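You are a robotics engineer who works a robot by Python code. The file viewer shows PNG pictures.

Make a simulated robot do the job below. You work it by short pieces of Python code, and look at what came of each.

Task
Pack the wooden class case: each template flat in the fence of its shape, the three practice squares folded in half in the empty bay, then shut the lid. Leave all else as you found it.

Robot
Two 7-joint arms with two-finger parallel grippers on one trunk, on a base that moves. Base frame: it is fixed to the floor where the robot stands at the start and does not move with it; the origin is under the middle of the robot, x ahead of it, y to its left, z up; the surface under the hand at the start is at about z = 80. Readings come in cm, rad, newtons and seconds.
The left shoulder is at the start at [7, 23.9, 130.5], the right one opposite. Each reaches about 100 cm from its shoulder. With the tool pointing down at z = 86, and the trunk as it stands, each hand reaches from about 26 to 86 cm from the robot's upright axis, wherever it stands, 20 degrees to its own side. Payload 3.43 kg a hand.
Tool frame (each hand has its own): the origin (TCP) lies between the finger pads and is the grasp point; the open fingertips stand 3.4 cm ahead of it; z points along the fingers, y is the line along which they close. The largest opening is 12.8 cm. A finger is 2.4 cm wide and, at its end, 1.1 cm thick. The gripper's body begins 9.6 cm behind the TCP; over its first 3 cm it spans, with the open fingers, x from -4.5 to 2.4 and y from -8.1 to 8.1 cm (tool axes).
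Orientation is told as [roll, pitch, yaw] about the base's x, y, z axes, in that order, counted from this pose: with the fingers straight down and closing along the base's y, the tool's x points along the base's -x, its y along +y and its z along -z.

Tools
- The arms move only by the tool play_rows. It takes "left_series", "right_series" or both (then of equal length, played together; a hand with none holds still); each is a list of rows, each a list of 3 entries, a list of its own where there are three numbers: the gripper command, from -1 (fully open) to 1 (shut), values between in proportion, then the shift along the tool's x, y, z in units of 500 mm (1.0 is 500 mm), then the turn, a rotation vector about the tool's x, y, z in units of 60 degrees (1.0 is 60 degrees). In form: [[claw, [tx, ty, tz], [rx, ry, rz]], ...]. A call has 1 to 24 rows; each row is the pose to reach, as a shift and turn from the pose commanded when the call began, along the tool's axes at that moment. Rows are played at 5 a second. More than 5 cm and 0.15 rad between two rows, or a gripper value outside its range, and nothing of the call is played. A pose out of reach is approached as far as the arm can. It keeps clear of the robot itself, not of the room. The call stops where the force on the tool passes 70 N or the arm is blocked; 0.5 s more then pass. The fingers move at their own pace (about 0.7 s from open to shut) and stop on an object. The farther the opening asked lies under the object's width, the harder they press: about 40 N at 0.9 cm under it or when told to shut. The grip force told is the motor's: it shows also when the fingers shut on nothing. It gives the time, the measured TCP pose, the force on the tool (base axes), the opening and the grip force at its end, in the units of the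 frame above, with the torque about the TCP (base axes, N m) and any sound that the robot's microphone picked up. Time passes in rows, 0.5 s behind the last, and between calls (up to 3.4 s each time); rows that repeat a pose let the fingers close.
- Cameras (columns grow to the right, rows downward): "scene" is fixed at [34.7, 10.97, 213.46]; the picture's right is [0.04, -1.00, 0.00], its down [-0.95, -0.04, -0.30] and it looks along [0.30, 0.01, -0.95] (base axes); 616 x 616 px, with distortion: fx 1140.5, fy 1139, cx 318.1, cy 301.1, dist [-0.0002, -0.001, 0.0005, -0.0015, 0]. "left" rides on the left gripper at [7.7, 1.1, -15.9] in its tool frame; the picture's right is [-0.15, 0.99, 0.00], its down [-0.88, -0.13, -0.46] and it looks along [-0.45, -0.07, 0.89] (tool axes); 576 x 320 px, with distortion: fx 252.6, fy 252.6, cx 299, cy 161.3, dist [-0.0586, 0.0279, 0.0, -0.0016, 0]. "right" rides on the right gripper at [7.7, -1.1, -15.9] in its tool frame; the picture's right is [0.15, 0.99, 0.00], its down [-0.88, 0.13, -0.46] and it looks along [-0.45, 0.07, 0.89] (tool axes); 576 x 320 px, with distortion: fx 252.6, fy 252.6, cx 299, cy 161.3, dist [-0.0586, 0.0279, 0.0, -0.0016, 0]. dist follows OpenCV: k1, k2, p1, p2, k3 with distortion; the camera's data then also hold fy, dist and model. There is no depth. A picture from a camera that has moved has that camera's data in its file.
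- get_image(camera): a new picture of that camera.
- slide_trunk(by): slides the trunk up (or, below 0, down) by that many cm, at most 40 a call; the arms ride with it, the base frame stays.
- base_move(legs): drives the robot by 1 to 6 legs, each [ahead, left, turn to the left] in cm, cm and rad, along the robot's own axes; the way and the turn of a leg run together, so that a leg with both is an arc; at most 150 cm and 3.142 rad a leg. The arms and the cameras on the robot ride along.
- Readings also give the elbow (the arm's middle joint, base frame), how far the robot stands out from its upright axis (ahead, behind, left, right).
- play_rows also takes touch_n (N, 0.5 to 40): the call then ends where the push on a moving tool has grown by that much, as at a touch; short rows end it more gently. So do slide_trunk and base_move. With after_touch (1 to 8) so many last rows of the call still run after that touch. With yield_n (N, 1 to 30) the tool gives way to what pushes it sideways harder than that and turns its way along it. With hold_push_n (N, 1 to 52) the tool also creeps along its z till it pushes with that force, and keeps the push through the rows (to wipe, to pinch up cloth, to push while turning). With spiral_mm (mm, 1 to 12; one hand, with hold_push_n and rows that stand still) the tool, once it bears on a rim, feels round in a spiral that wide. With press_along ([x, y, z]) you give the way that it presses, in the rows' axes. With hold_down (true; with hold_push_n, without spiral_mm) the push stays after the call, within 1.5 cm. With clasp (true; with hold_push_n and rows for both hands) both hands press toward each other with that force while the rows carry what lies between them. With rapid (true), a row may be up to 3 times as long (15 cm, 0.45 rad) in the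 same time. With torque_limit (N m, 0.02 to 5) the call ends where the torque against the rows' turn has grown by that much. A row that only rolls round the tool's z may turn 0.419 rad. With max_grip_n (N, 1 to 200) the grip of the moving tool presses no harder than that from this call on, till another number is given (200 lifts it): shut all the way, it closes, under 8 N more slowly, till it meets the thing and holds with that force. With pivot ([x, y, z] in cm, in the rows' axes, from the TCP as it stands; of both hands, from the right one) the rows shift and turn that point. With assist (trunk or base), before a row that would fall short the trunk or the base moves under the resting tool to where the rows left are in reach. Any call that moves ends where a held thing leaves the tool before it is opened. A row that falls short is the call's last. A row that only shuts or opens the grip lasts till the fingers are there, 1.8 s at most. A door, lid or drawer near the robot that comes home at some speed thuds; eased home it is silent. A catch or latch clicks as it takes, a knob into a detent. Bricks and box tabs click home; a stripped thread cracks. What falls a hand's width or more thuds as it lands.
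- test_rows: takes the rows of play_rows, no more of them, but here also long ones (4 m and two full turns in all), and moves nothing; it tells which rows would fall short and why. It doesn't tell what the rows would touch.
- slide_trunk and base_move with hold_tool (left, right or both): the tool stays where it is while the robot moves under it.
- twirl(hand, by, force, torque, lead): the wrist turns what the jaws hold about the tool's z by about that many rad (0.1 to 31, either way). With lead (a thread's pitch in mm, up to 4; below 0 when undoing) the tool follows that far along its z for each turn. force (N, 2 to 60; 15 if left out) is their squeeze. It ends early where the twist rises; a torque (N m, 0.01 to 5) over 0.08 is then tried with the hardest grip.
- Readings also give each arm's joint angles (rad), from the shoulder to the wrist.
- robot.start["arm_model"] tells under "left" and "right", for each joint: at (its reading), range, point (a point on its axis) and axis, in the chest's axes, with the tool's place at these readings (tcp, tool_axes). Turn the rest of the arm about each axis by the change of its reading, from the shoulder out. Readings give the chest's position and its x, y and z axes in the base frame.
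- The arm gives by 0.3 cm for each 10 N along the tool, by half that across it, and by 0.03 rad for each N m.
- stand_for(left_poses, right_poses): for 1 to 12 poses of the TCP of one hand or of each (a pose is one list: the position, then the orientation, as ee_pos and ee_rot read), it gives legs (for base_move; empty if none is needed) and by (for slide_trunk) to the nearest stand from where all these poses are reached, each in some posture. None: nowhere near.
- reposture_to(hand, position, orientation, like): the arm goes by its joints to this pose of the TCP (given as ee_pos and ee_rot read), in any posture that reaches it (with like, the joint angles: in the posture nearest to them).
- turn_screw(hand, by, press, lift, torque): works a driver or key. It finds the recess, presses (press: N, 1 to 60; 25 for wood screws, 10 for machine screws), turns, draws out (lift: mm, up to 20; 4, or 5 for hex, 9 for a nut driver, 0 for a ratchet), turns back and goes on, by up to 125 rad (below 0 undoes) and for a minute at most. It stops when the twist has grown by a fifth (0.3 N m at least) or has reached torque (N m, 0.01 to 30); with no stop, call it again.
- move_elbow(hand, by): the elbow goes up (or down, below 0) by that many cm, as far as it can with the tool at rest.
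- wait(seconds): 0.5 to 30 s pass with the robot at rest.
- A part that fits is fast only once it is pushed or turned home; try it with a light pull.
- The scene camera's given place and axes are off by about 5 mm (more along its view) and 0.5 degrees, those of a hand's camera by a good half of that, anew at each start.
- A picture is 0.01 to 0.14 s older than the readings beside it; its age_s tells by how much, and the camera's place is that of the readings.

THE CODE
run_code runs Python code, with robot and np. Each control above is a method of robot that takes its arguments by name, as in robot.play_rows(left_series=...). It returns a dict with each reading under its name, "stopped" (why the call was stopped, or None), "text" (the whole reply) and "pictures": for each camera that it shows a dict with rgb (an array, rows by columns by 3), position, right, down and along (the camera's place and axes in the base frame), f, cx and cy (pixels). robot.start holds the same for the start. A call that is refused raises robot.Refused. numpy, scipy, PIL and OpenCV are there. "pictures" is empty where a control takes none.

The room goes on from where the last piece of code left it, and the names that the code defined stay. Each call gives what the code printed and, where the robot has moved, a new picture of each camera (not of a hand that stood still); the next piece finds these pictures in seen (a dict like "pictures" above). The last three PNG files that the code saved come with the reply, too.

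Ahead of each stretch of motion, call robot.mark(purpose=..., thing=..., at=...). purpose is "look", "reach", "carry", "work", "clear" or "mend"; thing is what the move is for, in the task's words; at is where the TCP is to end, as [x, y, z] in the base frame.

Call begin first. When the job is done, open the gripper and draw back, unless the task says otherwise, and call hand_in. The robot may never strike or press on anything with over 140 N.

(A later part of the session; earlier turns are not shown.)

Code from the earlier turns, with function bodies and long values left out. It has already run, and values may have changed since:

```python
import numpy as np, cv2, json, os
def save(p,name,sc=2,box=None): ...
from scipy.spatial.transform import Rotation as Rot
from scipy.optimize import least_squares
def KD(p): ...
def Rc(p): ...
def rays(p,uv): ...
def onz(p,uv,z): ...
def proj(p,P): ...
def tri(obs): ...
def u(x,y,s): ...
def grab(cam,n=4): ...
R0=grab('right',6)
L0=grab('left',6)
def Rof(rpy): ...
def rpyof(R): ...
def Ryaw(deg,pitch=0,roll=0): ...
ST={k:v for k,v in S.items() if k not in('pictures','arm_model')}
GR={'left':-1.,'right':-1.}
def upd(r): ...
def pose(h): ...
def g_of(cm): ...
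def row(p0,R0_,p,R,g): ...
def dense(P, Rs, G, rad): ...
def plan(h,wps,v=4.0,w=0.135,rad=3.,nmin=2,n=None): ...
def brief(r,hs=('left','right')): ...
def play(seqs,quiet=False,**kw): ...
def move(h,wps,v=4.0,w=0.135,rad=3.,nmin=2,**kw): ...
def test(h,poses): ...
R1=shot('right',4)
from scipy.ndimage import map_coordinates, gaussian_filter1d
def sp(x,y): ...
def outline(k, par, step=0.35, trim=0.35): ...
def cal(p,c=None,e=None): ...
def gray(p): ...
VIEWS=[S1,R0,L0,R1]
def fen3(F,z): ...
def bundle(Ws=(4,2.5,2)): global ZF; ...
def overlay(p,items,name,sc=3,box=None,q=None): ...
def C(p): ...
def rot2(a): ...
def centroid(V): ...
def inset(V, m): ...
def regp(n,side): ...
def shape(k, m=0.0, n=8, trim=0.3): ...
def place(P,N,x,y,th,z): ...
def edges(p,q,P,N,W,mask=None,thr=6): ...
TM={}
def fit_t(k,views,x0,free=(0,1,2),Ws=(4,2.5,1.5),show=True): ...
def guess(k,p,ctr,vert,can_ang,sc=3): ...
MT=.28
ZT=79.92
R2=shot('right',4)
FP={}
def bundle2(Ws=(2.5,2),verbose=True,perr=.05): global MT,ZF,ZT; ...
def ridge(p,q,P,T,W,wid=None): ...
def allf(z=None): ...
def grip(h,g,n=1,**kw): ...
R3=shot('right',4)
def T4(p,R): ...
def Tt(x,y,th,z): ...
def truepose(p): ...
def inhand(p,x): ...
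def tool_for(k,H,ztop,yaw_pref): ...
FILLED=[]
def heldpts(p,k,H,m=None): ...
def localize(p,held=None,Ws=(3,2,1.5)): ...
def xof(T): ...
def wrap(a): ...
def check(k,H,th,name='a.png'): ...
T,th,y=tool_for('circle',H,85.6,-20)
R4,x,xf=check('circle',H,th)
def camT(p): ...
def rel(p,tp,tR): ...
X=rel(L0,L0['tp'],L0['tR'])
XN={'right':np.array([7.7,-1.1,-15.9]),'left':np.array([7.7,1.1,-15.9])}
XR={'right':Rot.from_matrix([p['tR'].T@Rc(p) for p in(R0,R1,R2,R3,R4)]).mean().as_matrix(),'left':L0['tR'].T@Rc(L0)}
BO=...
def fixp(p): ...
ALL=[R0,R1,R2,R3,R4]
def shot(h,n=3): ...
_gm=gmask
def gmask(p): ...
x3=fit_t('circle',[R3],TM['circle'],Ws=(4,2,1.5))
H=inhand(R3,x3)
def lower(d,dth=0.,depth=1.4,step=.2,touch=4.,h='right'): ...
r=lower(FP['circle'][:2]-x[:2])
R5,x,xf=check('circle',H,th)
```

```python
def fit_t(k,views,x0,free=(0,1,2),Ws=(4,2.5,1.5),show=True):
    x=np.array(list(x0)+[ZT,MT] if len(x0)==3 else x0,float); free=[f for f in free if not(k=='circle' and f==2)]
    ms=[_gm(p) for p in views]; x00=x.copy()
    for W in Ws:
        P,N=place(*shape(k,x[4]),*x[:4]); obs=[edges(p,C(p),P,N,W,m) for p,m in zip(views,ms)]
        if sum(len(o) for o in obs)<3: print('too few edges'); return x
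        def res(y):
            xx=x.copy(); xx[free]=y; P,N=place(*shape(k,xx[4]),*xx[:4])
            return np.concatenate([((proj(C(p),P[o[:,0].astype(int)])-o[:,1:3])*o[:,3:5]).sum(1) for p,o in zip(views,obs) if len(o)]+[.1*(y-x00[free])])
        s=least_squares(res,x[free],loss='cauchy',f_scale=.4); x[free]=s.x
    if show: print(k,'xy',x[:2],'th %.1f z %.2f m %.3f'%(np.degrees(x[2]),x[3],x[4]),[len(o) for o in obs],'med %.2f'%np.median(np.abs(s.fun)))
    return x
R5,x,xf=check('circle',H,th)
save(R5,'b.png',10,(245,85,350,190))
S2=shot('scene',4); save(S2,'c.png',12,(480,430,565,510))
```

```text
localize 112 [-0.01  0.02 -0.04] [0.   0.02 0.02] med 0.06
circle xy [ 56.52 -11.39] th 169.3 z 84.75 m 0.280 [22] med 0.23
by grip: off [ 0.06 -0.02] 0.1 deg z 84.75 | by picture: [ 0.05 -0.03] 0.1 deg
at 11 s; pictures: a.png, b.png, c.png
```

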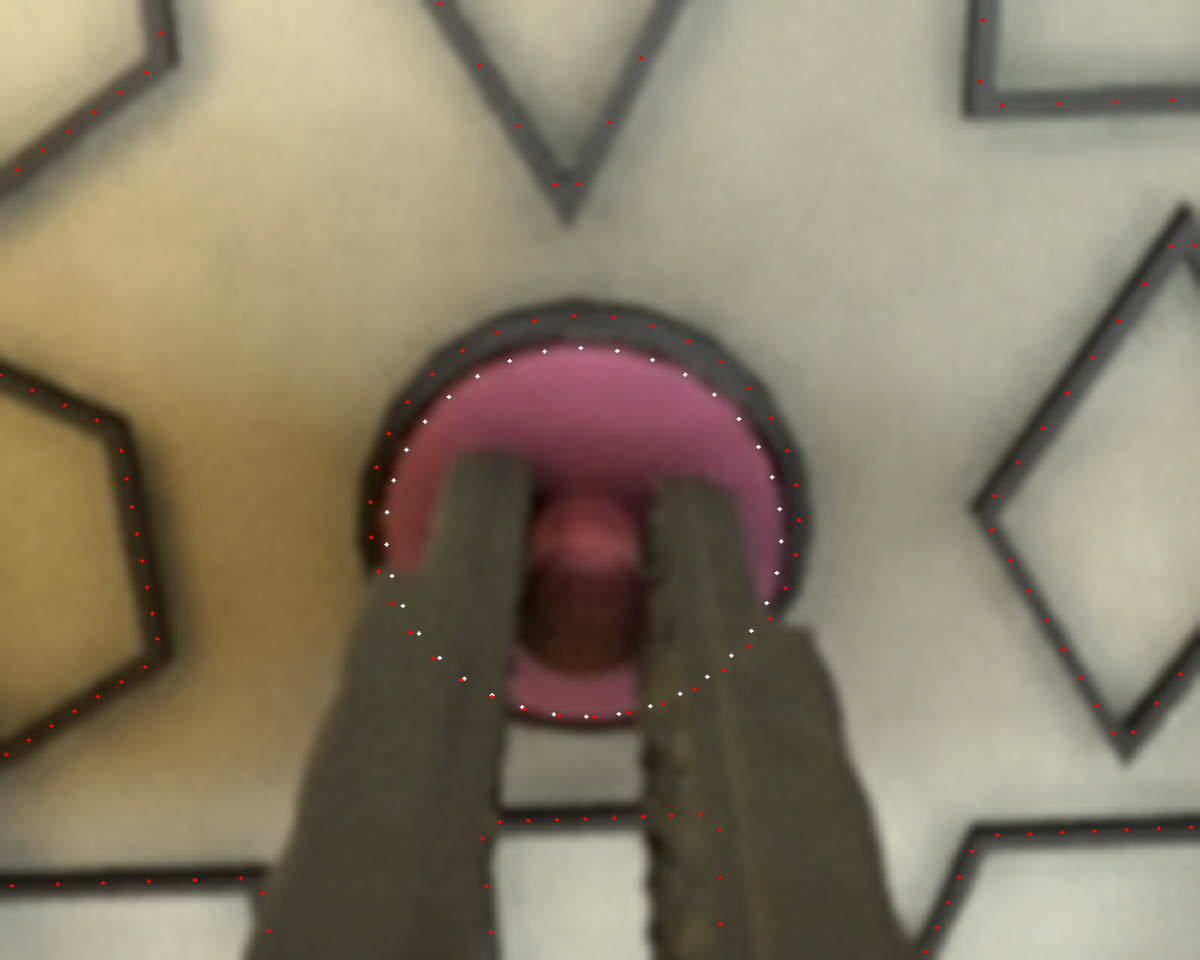

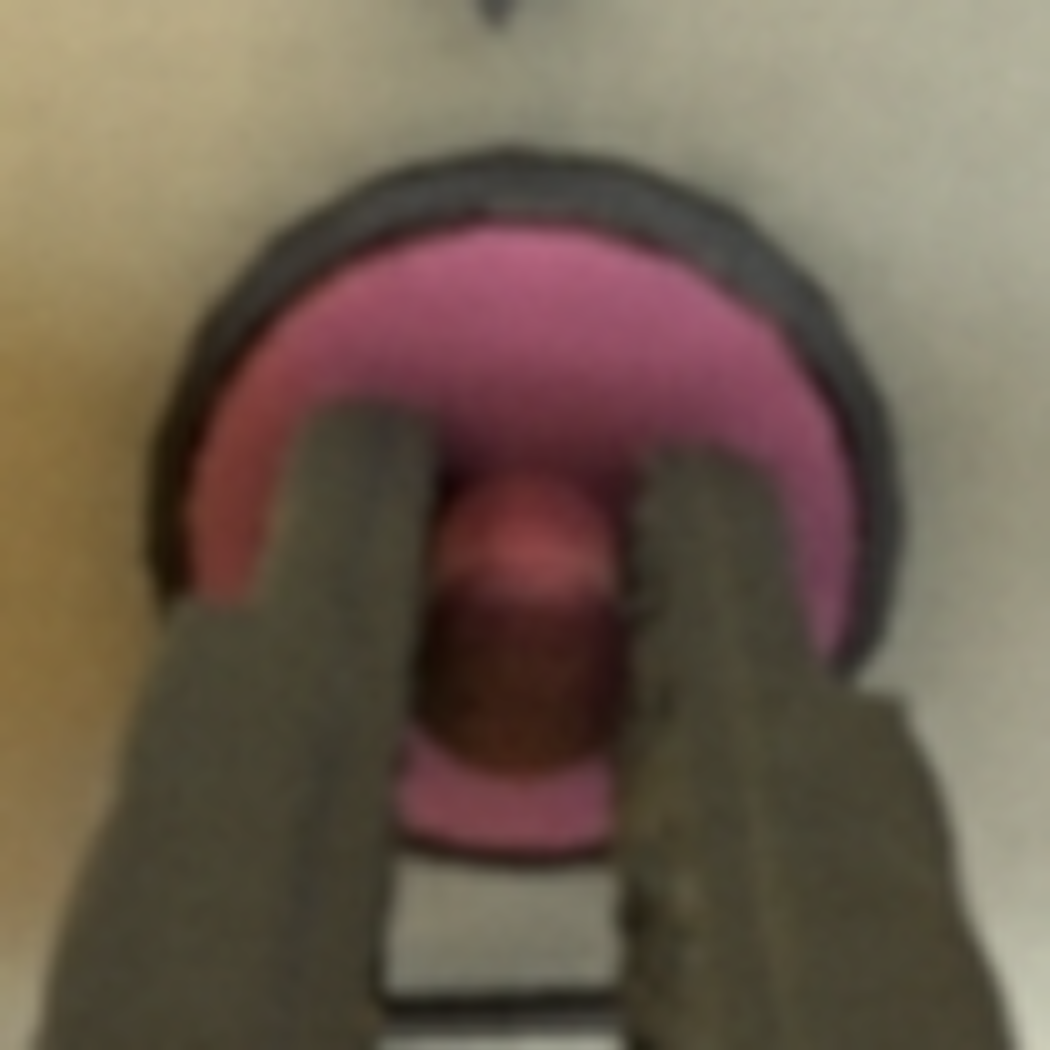

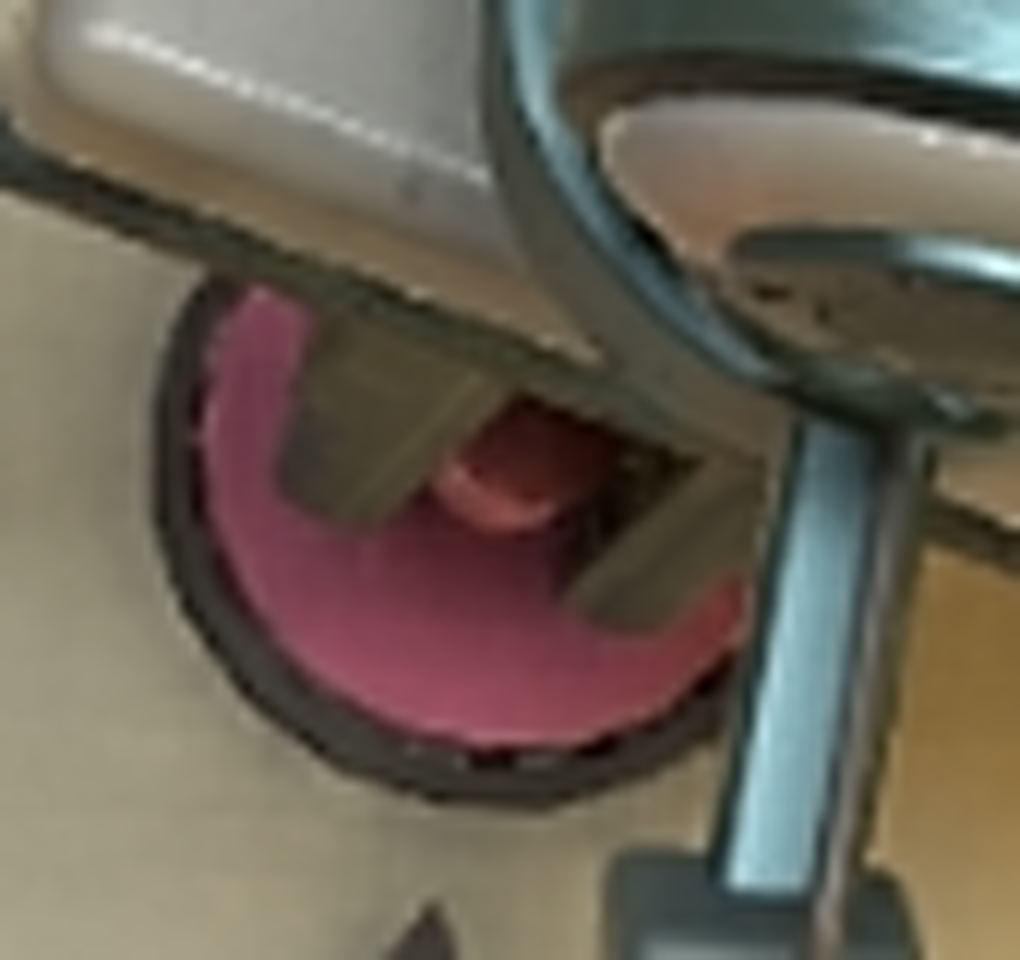

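```python
def dots(p):
    im=p['f32']; g=im[...,1]; bg=cv2.medianBlur(p['rgb'],21).astype(float)
    m=((g-bg[...,1])>40)&(bg[...,2]>bg[...,1]+25)&(bg[...,0]>bg[...,1]+20)
    n,lab,st,cen=cv2.connectedComponentsWithStats(m.astype(np.uint8)); out=[]
    for i in range(1,n):
        if 8<st[i,4]<200 and st[i,0]>0 and st[i,1]>0:
            w=(lab==i)*(g-bg[...,1]-40); yy,xx=np.nonzero(lab==i); out.append((np.average(xx,weights=w[yy,xx]),np.average(yy,weights=w[yy,xx])))
    return np.array(out)
d1,d2=dots(R1),dots(R2); A=onz(C(R1),d1,79.8); B=onz(C(R2),d2,79.8); res=[]
for i,a in enumerate(A):
    j=np.argmin(np.linalg.norm(B-a,axis=1))
    if np.linalg.norm(B[j]-a)<.6: X,e=tri([(C(R1),d1[i]),(C(R2),d2[j])]); res.append(X)
res=np.array(res); print(len(res),np.percentile(res[:,2],[10,25,50,75,90]))
x=fit_t('square',[R0,R1],TM['square'],Ws=(2,1.5))
overlay(R5,[(place(*shape('square',MT),*x[:3],ZT)[0],(255,0,0)),(place(*shape('square',MT),*x[:3],ZT-.5)[0],(0,0,255))],'a.png',12,(15,85,110,160))
x=fit_t('rhomb',[R1,R3],TM['rhomb'],Ws=(4,2,1.5)); TM['rhomb']=x
overlay(R3,[(place(*shape('rhomb',MT),*x[:3],ZT)[0],(255,0,0)),(place(*shape('rhomb',MT),*x[:3],ZT-.5)[0],(255,255,0))],'b.png',14,(185,162,260,222))
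```

```text
48 [79.95 79.99 80.08 80.18 80.26]
square xy [ 51.85 -35.33] th 98.3 z 80.12 m 0.280 [32, 29] med 0.12
rhomb xy [ 42.01 -35.9 ] th -152.9 z 80.12 m 0.280 [23, 14] med 0.17
at 11 s; pictures: a.png, b.png
```

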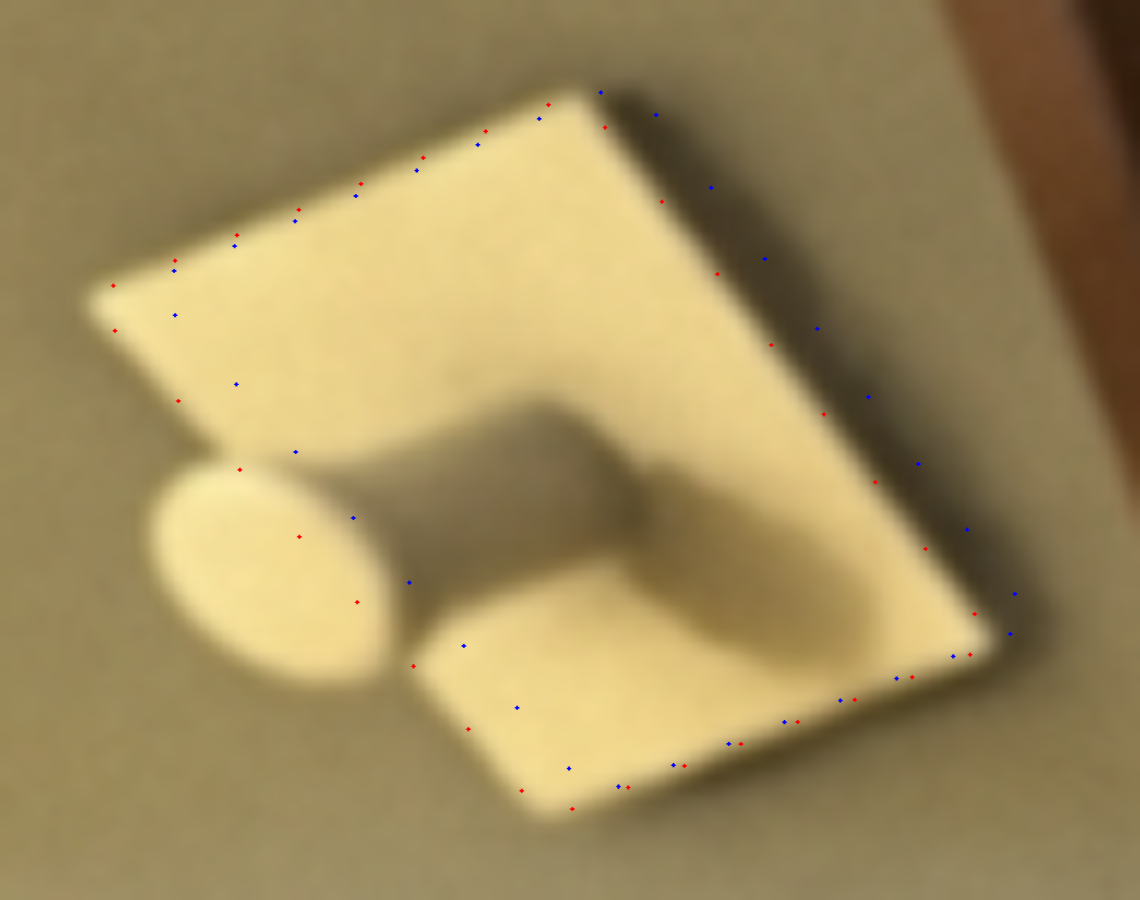

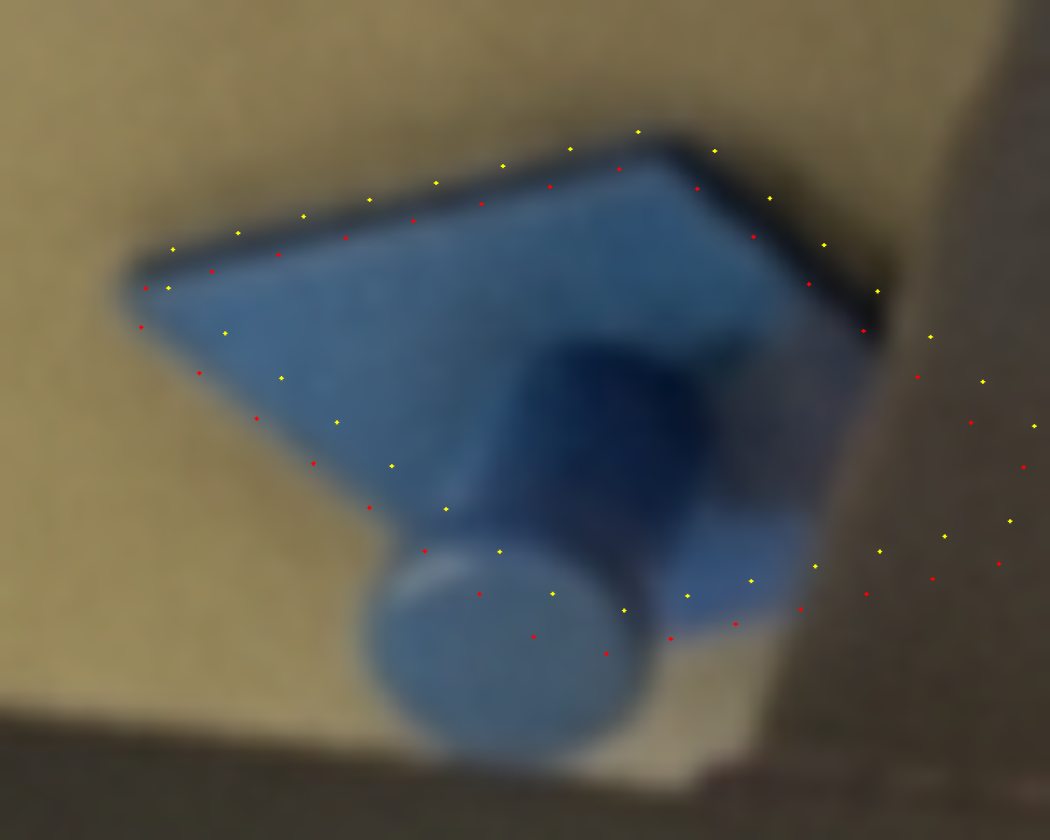

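```python
ZG=84.1; ZUP=96.5
def to_pick(k,yaw,name,zend=ZG,R=None,via=None):
    x=TM[k]; p0,R_=pose('right'); R=Ryaw(yaw) if R is None else R
    robot.mark(purpose='reach',thing=name,at=[float(x[0]),float(x[1]),float(zend)])
    g0=GR['right']; GR['right']=g_of(2.9)
    tip=np.array([x[0],x[1],zend+0.])+(R@[0,0,-2.6]-[0,0,2.6])
    wps=[((p0[0],p0[1],ZUP-1.5),R_,g_of(2.9))]+(via or [])+[((tip[0],tip[1],max(ZUP-2,zend+2)),R,g_of(3.8)),(tip,R,g_of(3.8))]
    sq=plan('right',wps,rad=3.5)
    GR['right']=g0
    return play({'right':sq})
def let_go(name,o=2.9,h='right'):
    robot.mark(purpose='clear',thing=name,at=[float(v) for v in pose(h)[0]])
    return grip(h,g_of(o))
def show_t(p,k,x,name='a.png',sc=7,box=(230,75,370,195)):
    overlay(p,[(place(*shape(k,x[4]),*x[:4])[0],(255,255,255) if k not in('square','quart') else (255,0,0)),(place(*shape(k,x[4]),*x[:3],x[3]-.5)[0],(0,255,255))],name,sc,box)
ZT=80.2
for k in TM: TM[k][3]=ZT
for k in('hex','square','pent','quart'): TM[k]=fit_t(k,[R0,R1],TM[k],Ws=(2,1.5))
let_go('circle template'); FILLED.append('circle')
Q=shot('right',3); save(Q,'b.png',8,(240,85,355,190))
r=to_pick('hex',-12,'hexagon template')
R6=shot('right',4); localize(R6); x=fit_t('hex',[R6],TM['hex'],Ws=(4,2,1.5)); show_t(R6,'hex',x); save(R6,'c.png',3)
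```

```text
hex xy [ 61.65 -30.5 ] th 173.6 z 80.20 m 0.280 [48, 14] med 0.19
square xy [ 51.83 -35.3 ] th 98.2 z 80.20 m 0.280 [32, 29] med 0.10
pent xy [ 49.73 -45.4 ] th 93.3 z 80.20 m 0.280 [40, 15] med 0.21
quart xy [ 60.02 -40.64] th -255.4 z 80.20 m 0.280 [30, 20] med 0.14
t=12.0 stopped=None
 right pos [56.42, -11.41, 88.75] rpy [  0.    0.3 -19.6] F [-0.1, 0.7, 0.4] T [-0.12, 0.0, 0.02] open 2.89 grip 0.0 q [ 1.36  0.51 -1.77  1.78 -1.82  1.32 -1.48]
  left_mean force: [0.01, 0.04, -0.3]
  right_mean force: [-0.37, 0.76, 0.42]
  right joints allow a turn about the tool's z of: [4.887, -1.571]
t=14.5 stopped=None
 right pos [61.58, -30.6, 84.13] rpy [ -0.2   0.1 -12.1] F [-0.2, 0.0, 0.6] T [-0.02, 0.0, 0.01] open 3.69 grip 0.0 q [ 1.3   0.78 -1.77  1.57 -1.78  1.19 -2.08]
  right joints allow a turn about the tool's z of: [5.236, -0.873]
localize 51 [ 0.05 -0.05 -0.09] [-0.04  0.04 -0.02] med 0.07
hex xy [ 61.65 -30.55] th 175.3 z 80.20 m 0.280 [26] med 0.41
at 14 s; pictures: scene, right, b.png, a.png, c.png
```

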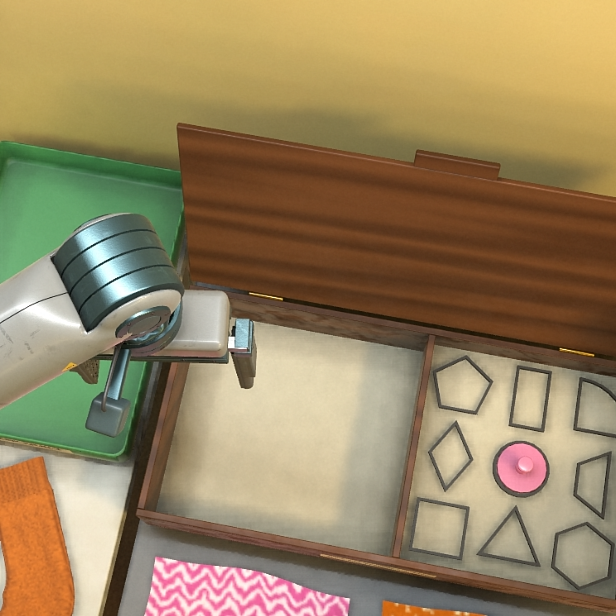

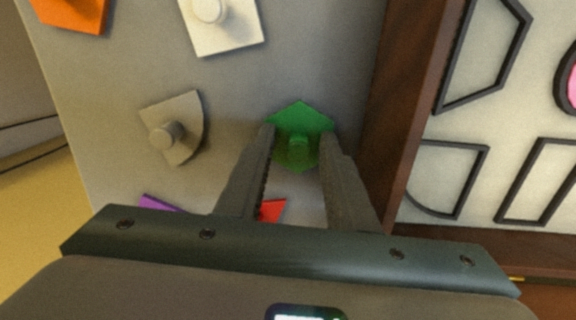

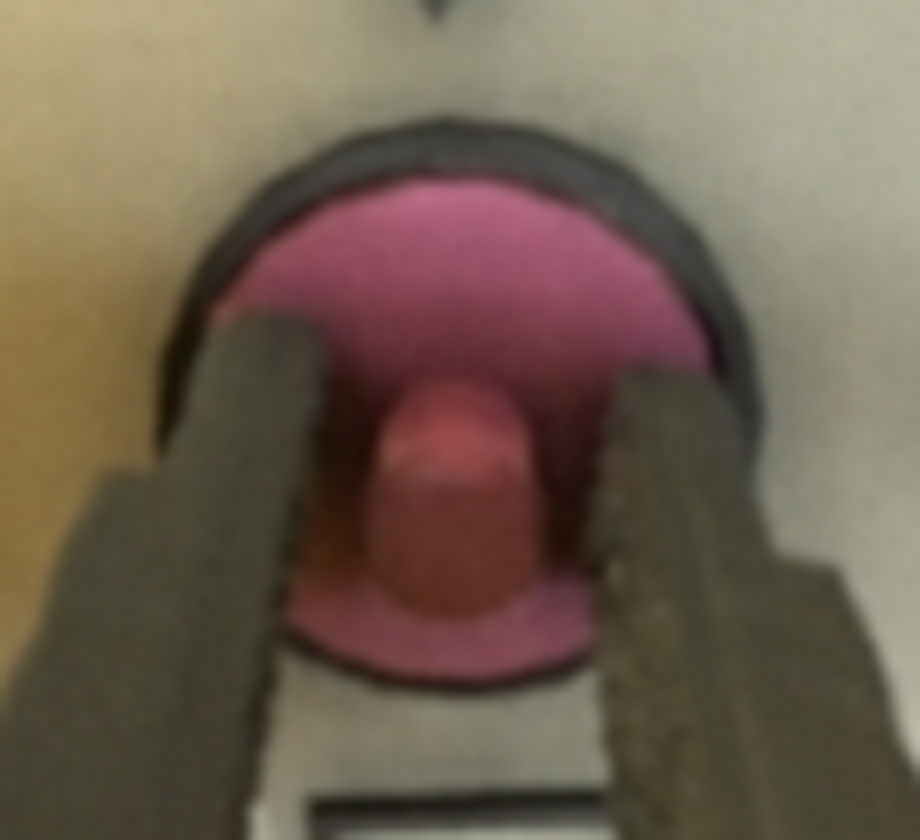

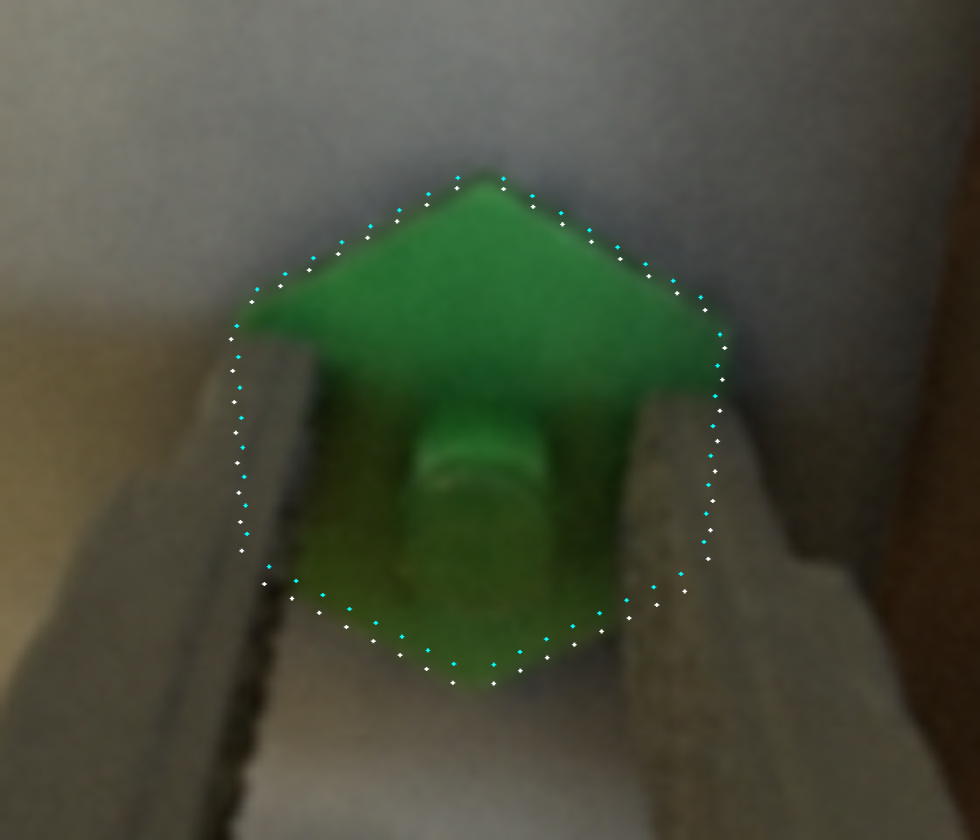

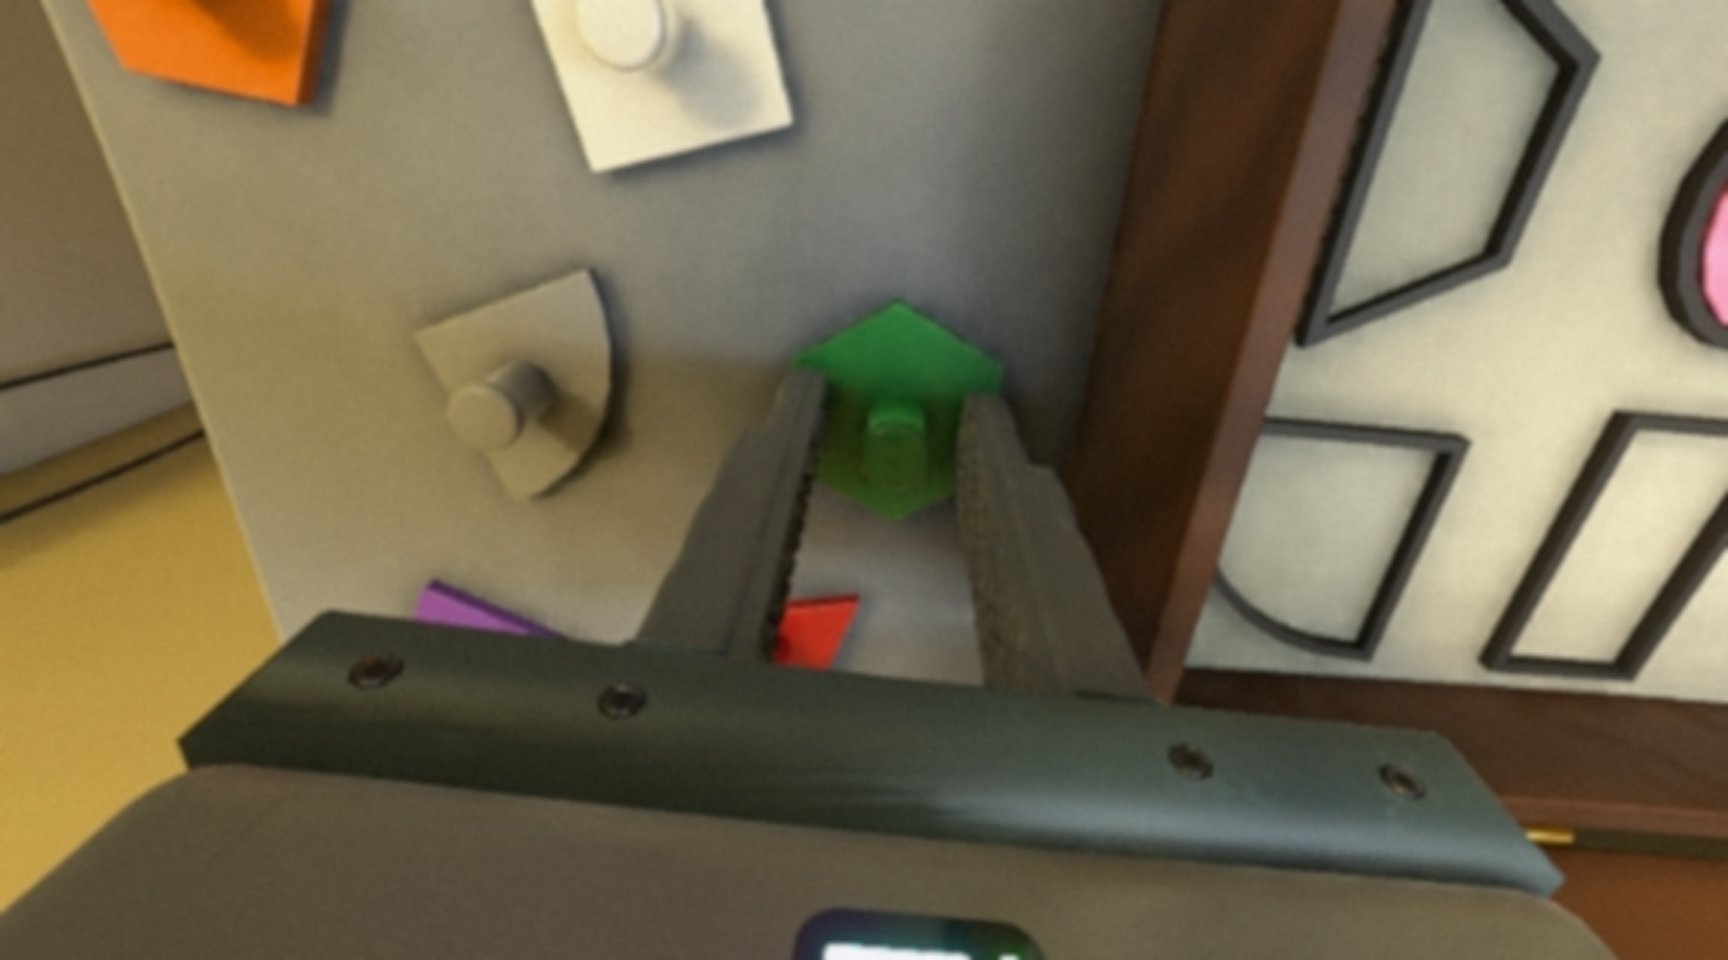

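```python
def facing(q,P,N):
    v=q['position']-P; return (v*N).sum(1)/np.linalg.norm(v,axis=1)>0.
def fit_t(k,views,x0,free=(0,1,2),Ws=(4,2.5,1.5),show=True,dz=.22):
    x=np.array(list(x0)+[ZT,MT] if len(x0)==3 else x0,float); free=[f for f in free if not(k=='circle' and f==2)]
    ms=[_gm(p) for p in views]; x00=x.copy(); qs=[C(p) for p in views]
    for W in Ws:
        P,N=place(*shape(k,x[4]),*x[:4]); offs=[-dz*facing(q,P,N)[:,None]*np.array([0,0,1.]) for q in qs]
        obs=[edges(p,q,P+f,N,W,m,thr=4) for p,q,m,f in zip(views,qs,ms,offs)]
        if sum(len(o) for o in obs)<3: print('too few edges'); return x
        def res(y):
            xx=x.copy(); xx[free]=y; P,N=place(*shape(k,xx[4]),*xx[:4])
            return np.concatenate([((proj(q,(P+f)[o[:,0].astype(int)])-o[:,1:3])*o[:,3:5]).sum(1) for q,o,f in zip(qs,obs,offs) if len(o)]+[.1*(y-x00[free])])
        s=least_squares(res,x[free],loss='cauchy',f_scale=.5); x[free]=s.x
    if show: print(k,'xy',x[:2],'th %.1f z %.2f m %.3f'%(np.degrees(x[2]),x[3],x[4]),[len(o) for o in obs],'med %.2f'%np.median(np.abs(s.fun)))
    return x
VIEWS.append(R6); TV={'circle':[R0,R1,R2],'square':[R0,R1,R6,R4],'quart':[R0,R1,R6,R4],'hex':[R0,R1,R6],'pent':[R0,R1,R6]}
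TM['circle']=fit_t('circle',[R0,R1,R2],TM['circle'])
bundle2((2.5,1.5),verbose=False)
for p in VIEWS[1:]: print(p['err'][:3],end='')
print()
for k in('hex','square','quart'): fit_t(k,TV[k],TM[k],free=(0,1,2,3,4),Ws=(2,1.5))
robot.mark(purpose='reach',thing='hexagon template',at=[float(v) for v in pose('right')[0]])
r=grip('right',1.,max_grip_n=25)
R7=shot('right',5); localize(R7); x=fit_t('hex',[R7],TM['hex'],Ws=(3,2,1.5)); show_t(R7,'hex',x); H=inhand(R7,x); print(H[:3,3])
fit_t('hex',[R7],x,free=(0,1,2,4),Ws=(2,1.5))
```

```text
circle xy [ 43.32 -27.65] th 133.7 z 80.20 m 0.280 [18, 36, 20] med 0.10
[(217, 0.06), (190, 0.07), (127, 0.11), (138, 0.05), (210, 0.08), (69, 0.09), (60, 0.05), (9, 0.11), (117, 0.05), (30, 0.13), (51, 0.08), (56, 0.08)]
ZF,ZT,MT [84.4  80.16  0.28]
scene [ 0.22  0.1  -0.35] [-0.04 -0.01  0.18]
right [ 0.23 -0.19  0.05] [ 0.11 -0.16  0.04]
left [ 0.13  0.1  -0.1 ] [-0.14  0.06 -0.07]
[-0.02  0.01  0.1 ][0.01 0.01 0.01][0.06 0.   0.01][-0.03 -0.   -0.05][-0.02  0.03 -0.  ][ 0.01 -0.04 -0.06]
hex xy [ 61.63 -30.5 ] th 174.0 z 80.21 m 0.320 [48, 13, 29] med 0.19
square xy [ 51.81 -35.33] th 98.1 z 80.19 m 0.284 [32, 29, 18, 30] med 0.12
quart xy [ 59.91 -40.57] th -255.1 z 80.35 m 0.339 [30, 22, 30, 18] med 0.18
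t=15.4 stopped=None
 right pos [61.58, -30.61, 84.12] rpy [ -0.2   0.2 -12.1] F [-1.2, 0.4, 1.6] T [-0.08, -0.11, 0.01] open 1.67 grip 16.7 q [ 1.3   0.78 -1.77  1.57 -1.78  1.19 -2.08]
  left_mean force: [-0.11, 0.3, -0.18]
  right_mean force: [-0.38, 0.49, 0.8]
  right joints allow a turn about the tool's z of: [5.236, -0.873]
localize 52 [ 0.03 -0.03 -0.07] [-0.03  0.02 -0.  ] med 0.08
hex xy [ 61.56 -30.61] th 174.1 z 80.16 m 0.281 [23] med 0.21
[0.06 0.04 3.9 ]
hex xy [ 61.57 -30.62] th 172.9 z 80.16 m 0.294 [28] med 0.33
at 15 s; pictures: scene, right, a.png
```

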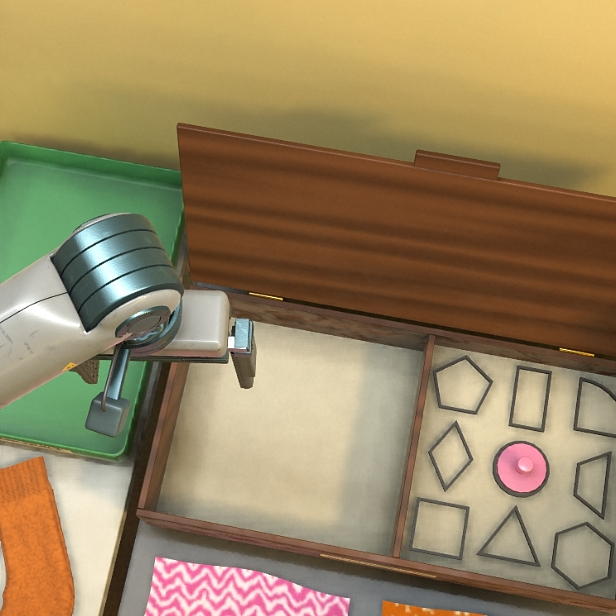

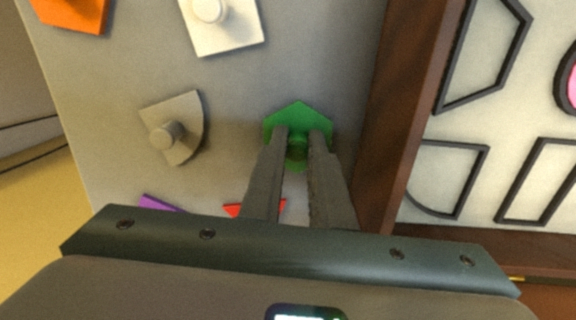

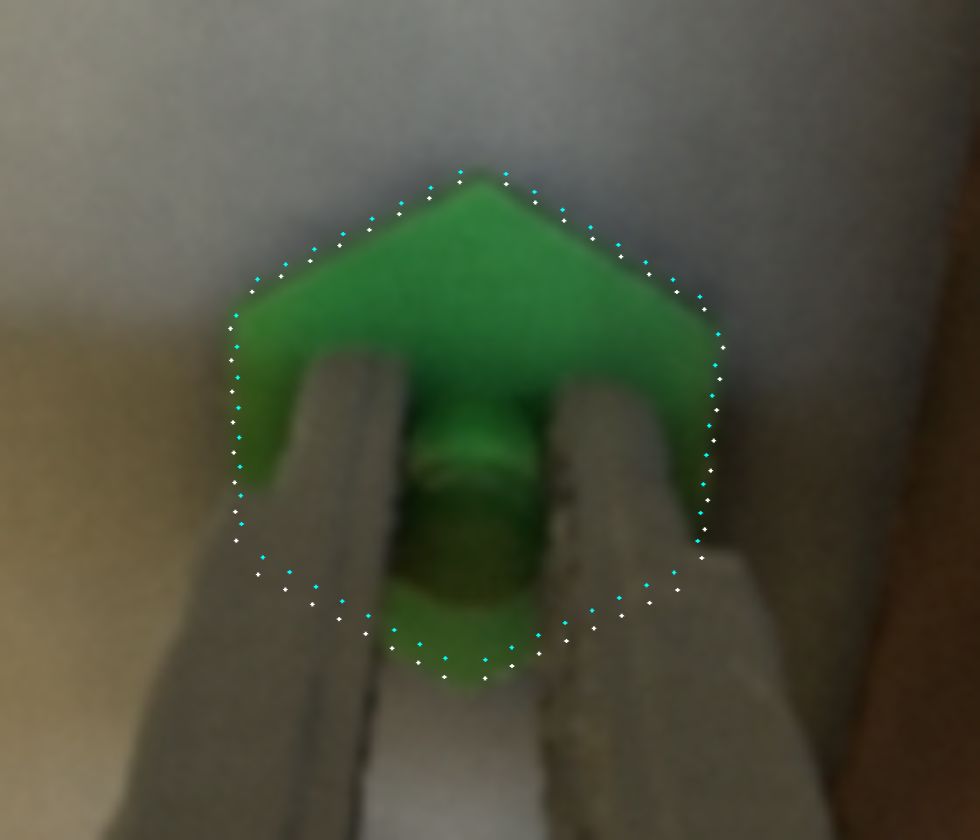

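```python
def edges(p,q,P,N,W,mask=None,thr=6):
    im=p['f32']; uv=proj(q,P); T=np.cross(N,[0,0,1.])
    t=proj(q,P+.05*T)-uv; t/=np.linalg.norm(t,axis=1,keepdims=True); n=np.c_[-t[:,1],t[:,0]]
    n*=np.sign(((proj(q,P+.05*N)-uv)*n).sum(1))[:,None]
    s=np.arange(-W-3,W+3.01,.25); out=[]; H_,Wd=im.shape[:2]; mm=np.abs(s)<=W
    for i in range(len(P)):
        xy=uv[i]+s[:,None]*n[i]
        if xy.min()<0 or xy[:,0].max()>Wd-1 or xy[:,1].max()>H_-1: continue
        if mask is not None and mask[np.round(xy[mm,1]).astype(int),np.round(xy[mm,0]).astype(int)].any(): continue
        pr=np.array([np.mean([map_coordinates(im[...,c],[xy[:,1]+d*t[i,1],xy[:,0]+d*t[i,0]],order=1) for d in(-.7,0,.7)],0) for c in range(3)])
        g=np.linalg.norm(gaussian_filter1d(pr,2.5,axis=1,order=1,mode='nearest'),axis=0)*4
        j=np.argmax(np.where(mm,g,-1))
        if not(mm[j-1] and mm[j+1]) or g[j]<thr: continue
        off=.5*(g[j-1]-g[j+1])/(g[j-1]-2*g[j]+g[j+1])
        out.append((i,*(uv[i]+(s[j]+off*.25)*n[i]),*n[i]))
    return np.array(out).reshape(-1,5)
def fit_h(k,p,x0,Ws=(3,2,1.6),name='a.png'):
    # close view: x,y,th free, and the height at which the near edges show
    x=np.array(x0,float); x[3]=x0[3]; q=C(p); m=_gm(p); dz=.25; sh=shape(k,MT,n=20,trim=.22) if k!='circle' else shape(k,MT)
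    for W in Ws:
        P,N=place(*sh,*x[:4]); v=q['position']-P; fc=facing(q,P,N)[:,None]*np.array([0,0,1.]); o=edges(p,q,P-dz*fc,N,W,m,thr=3); ii=o[:,0].astype(int)
        def res(y):
            P,N=place(*sh,*y[:3],x[3])
            return np.r_[((proj(q,(P-y[3]*fc)[ii])-o[:,1:3])*o[:,3:5]).sum(1),(y[3]-.25)/.3,.1*(y[2]-x0[2])]
        s=least_squares(res,[*x[:3],dz],loss='cauchy',f_scale=.5); x[:3]=s.x[:3]; dz=s.x[3]
    print(k,'xy',x[:2],'th %.1f dz %.2f'%(np.degrees(x[2]),dz),len(o),'far',int((fc[ii,2]==0).sum()),'med %.2f'%np.median(np.abs(s.fun)))
    if name: show_t(p,k,x,name)
    return x
x=fit_h('hex',R7,x,name='b.png'); H=inhand(R7,x); print(H[:3,3])
def carry(k,H,yaw,name,zh=85.65,via=None):
    T,th,y=tool_for(k,H,zh,yaw); p0,R_=pose('right'); print('to',T[:3,3],'yaw %.1f'%y)
    robot.mark(purpose='carry',thing=name,at=[float(v) for v in T[:3,3]-[0,0,.9]])
    r=move('right',[((p0[0],p0[1],ZUP),R_)]+(via or [])+[((T[0,3],T[1,3],ZUP),T[:3,:3]),(T[:3,3],T[:3,:3])],rad=3.5)
    return th
def check(k,H,th,name='a.png'):
    p=shot('right',4); localize(p,(k,H)); x=xof(truepose(p)@H); T=truepose(p)@H
    print('by grip: off',x[:2]-FP[k][:2],'%.1f deg'%np.degrees(wrap(x[2]-th)),'z %.2f'%x[3],'tilt',np.degrees(T[:2,2]))
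    overlay(p,[(heldpts(p,k,H),(255,255,255) if k not in('square','quart') else (0,0,255)),(allf()[0],(255,0,0))],name,7,(220,65,380,200))
    return p,x
th=carry('hex',H,-12,'hexagon template')
Q,x=check('hex',H,th)
```

```text
hex xy [ 61.61 -30.65] th 171.5 dz 0.09 71 far 33 med 0.54
[-0.01  0.01  3.9 ]
to [ 46.99 -18.08  89.55] yaw -12.3
t=18.1 stopped=None
 right pos [46.92, -18.02, 89.47] rpy [ -0.2   0.1 -12. ] F [0.3, -0.1, 0.1] T [0.02, 0.05, 0.01] open 1.65 grip 23.0 q [ 1.34  0.73 -1.81  2.13 -1.93  1.34 -1.47]
  right joints allow a turn about the tool's z of: [4.712, -1.571]
localize 62 [-0.03 -0.02 -0.05] [-0.   -0.    0.01] med 0.06
by grip: off [-0.07  0.04] 0.3 deg z 85.53 tilt [-0.15 -0.01]
at 18 s; pictures: scene, right, b.png, a.png
```

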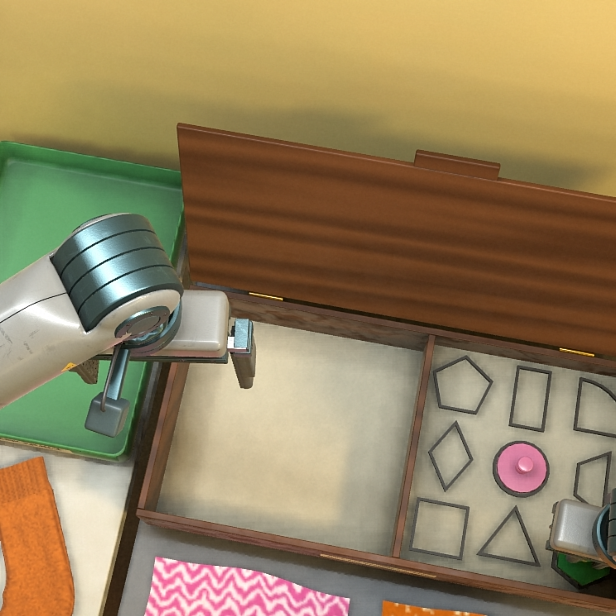

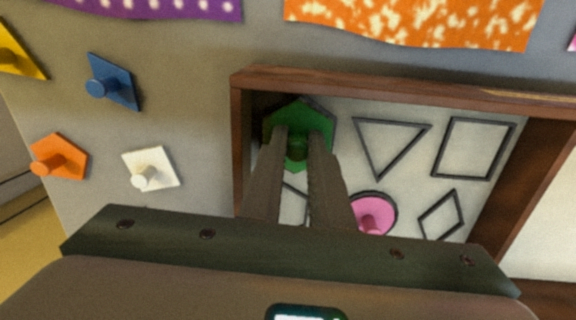

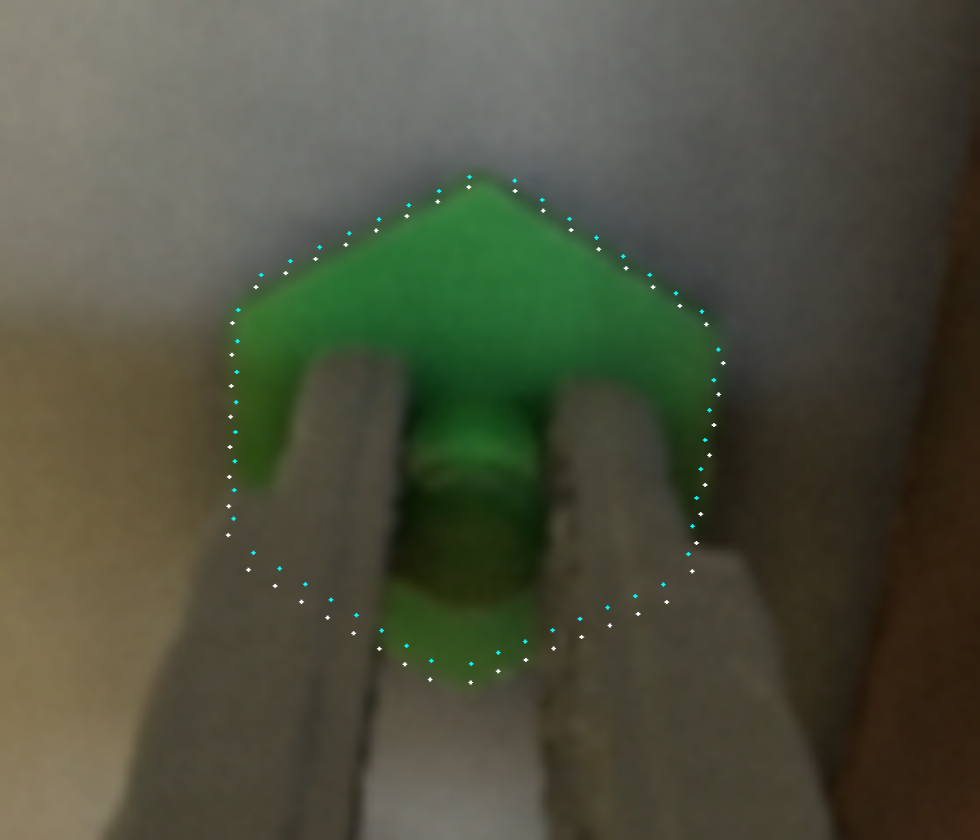

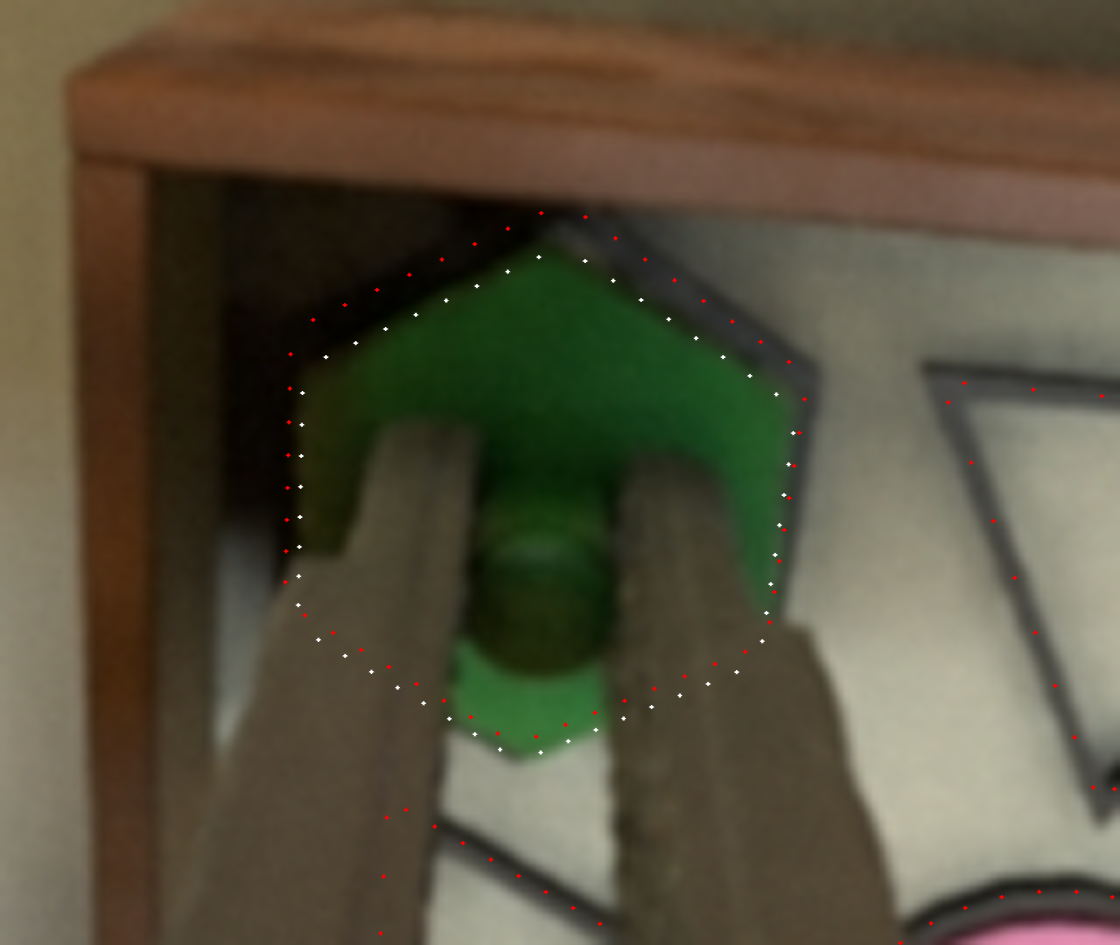

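```python
WCOL={'hex':[-.6,1,-.4],'pent':[1,-.75,-.35],'tri':[.45,.5,-1.1],'rhomb':[-.9,.15,1],'rect':[.15,-1,1],'trap':[1,-.9,-.2],'circle':[1,-1.2,.15],'square':[.33,.33,.33],'quart':None}
def edges_c(p,q,P,N,W,mask,w,thr=2.):
    im=p['f32']@np.array(w,np.float32); uv=proj(q,P); T=np.cross(N,[0,0,1.])
    t=proj(q,P+.05*T)-uv; t/=np.linalg.norm(t,axis=1,keepdims=True); n=np.c_[-t[:,1],t[:,0]]
    n*=np.sign(((proj(q,P+.05*N)-uv)*n).sum(1))[:,None]
    s=np.arange(-W-3,W+3.01,.25); out=[]; H_,Wd=im.shape[:2]; mm=np.abs(s)<=W
    for i in range(len(P)):
        xy=uv[i]+s[:,None]*n[i]
        if xy.min()<0 or xy[:,0].max()>Wd-1 or xy[:,1].max()>H_-1: continue
        if mask[np.round(xy[mm,1]).astype(int),np.round(xy[mm,0]).astype(int)].any(): continue
        pr=np.mean([map_coordinates(im,[xy[:,1]+d*t[i,1],xy[:,0]+d*t[i,0]],order=1) for d in(-1,0,1)],0)
        g=-gaussian_filter1d(pr,3.5,order=1,mode='nearest')*4
        j=np.argmax(np.where(mm,g,-1e9))
        if not(mm[j-1] and mm[j+1]) or g[j]<thr: continue
        off=.5*(g[j-1]-g[j+1])/(g[j-1]-2*g[j]+g[j+1])
        out.append((i,*(uv[i]+(s[j]+off*.25)*n[i]),*n[i]))
    return np.array(out).reshape(-1,5)
def fit_h(k,p,x0,Ws=(3,2,1.8),name='a.png',w=None):
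    x=np.array(x0,float); q=C(p); m=_gm(p); dz=.15; mg=MT; w=WCOL[k] if w is None else w
    sh=lambda mg: shape(k,mg,n=20,trim=.3)
    for W in Ws:
        P,N=place(*sh(mg),*x[:4]); fc=facing(q,P,N)[:,None]*np.array([0,0,1.])
        o=edges_c(p,q,P-dz*fc,N,W,m,w) if w is not None else edges(p,q,P-dz*fc,N,W,m,thr=3); ii=o[:,0].astype(int)
        def res(y):
            P,N=place(*sh(y[4]),*y[:3],x[3])
            return np.r_[((proj(q,(P-y[3]*fc)[ii])-o[:,1:3])*o[:,3:5]).sum(1),(y[3]-.15)/.15,(y[4]-MT)/.03,.1*(y[2]-x0[2])]
        s=least_squares(res,[*x[:3],dz,mg],loss='soft_l1',f_scale=.3); x[:3]=s.x[:3]; dz,mg=s.x[3:]
    print(k,'xy',x[:2],'th %.1f dz %.2f m %.2f'%(np.degrees(x[2]),dz,mg),len(o),'far',int((fc[ii,2]==0).sum()),'med %.2f'%np.median(np.abs(s.fun)))
    if name:
        obs=np.array([onz(q,a[1:3],x[3]) for a in o])
        overlay(p,[(place(*shape(k,MT,n=5,trim=0.01),*x[:4])[0],(255,255,255) if k not in('square','quart') else (0,0,255))],name,7,(230,75,370,195))
    return x
x6=fit_h('hex',R6,TM['hex'],name=None)
x7=fit_h('hex',R7,TM['hex'],name='b.png'); H=inhand(R7,x7); print(H[:3,3])
x=xof(truepose(Q)@H); xq=fit_h('hex',Q,x,name='a.png')
for a in(x,xq): print(a[:2]-FP['hex'][:2],np.degrees(wrap(a[2]-th)))
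```

```text
hex xy [ 61.65 -30.51] th 175.0 dz 0.14 m 0.30 73 far 33 med 0.09
hex xy [ 61.64 -30.63] th 174.4 dz 0.15 m 0.30 71 far 31 med 0.07
[-0.02  0.04  3.9 ]
hex xy [ 46.9  -18.04] th 174.7 dz -0.06 m 0.28 73 far 33 med 0.15
[-0.05  0.06] 3.124583079174656
[-0.07  0.05] 3.377572541112639
at 18 s; pictures: b.png, a.png
```

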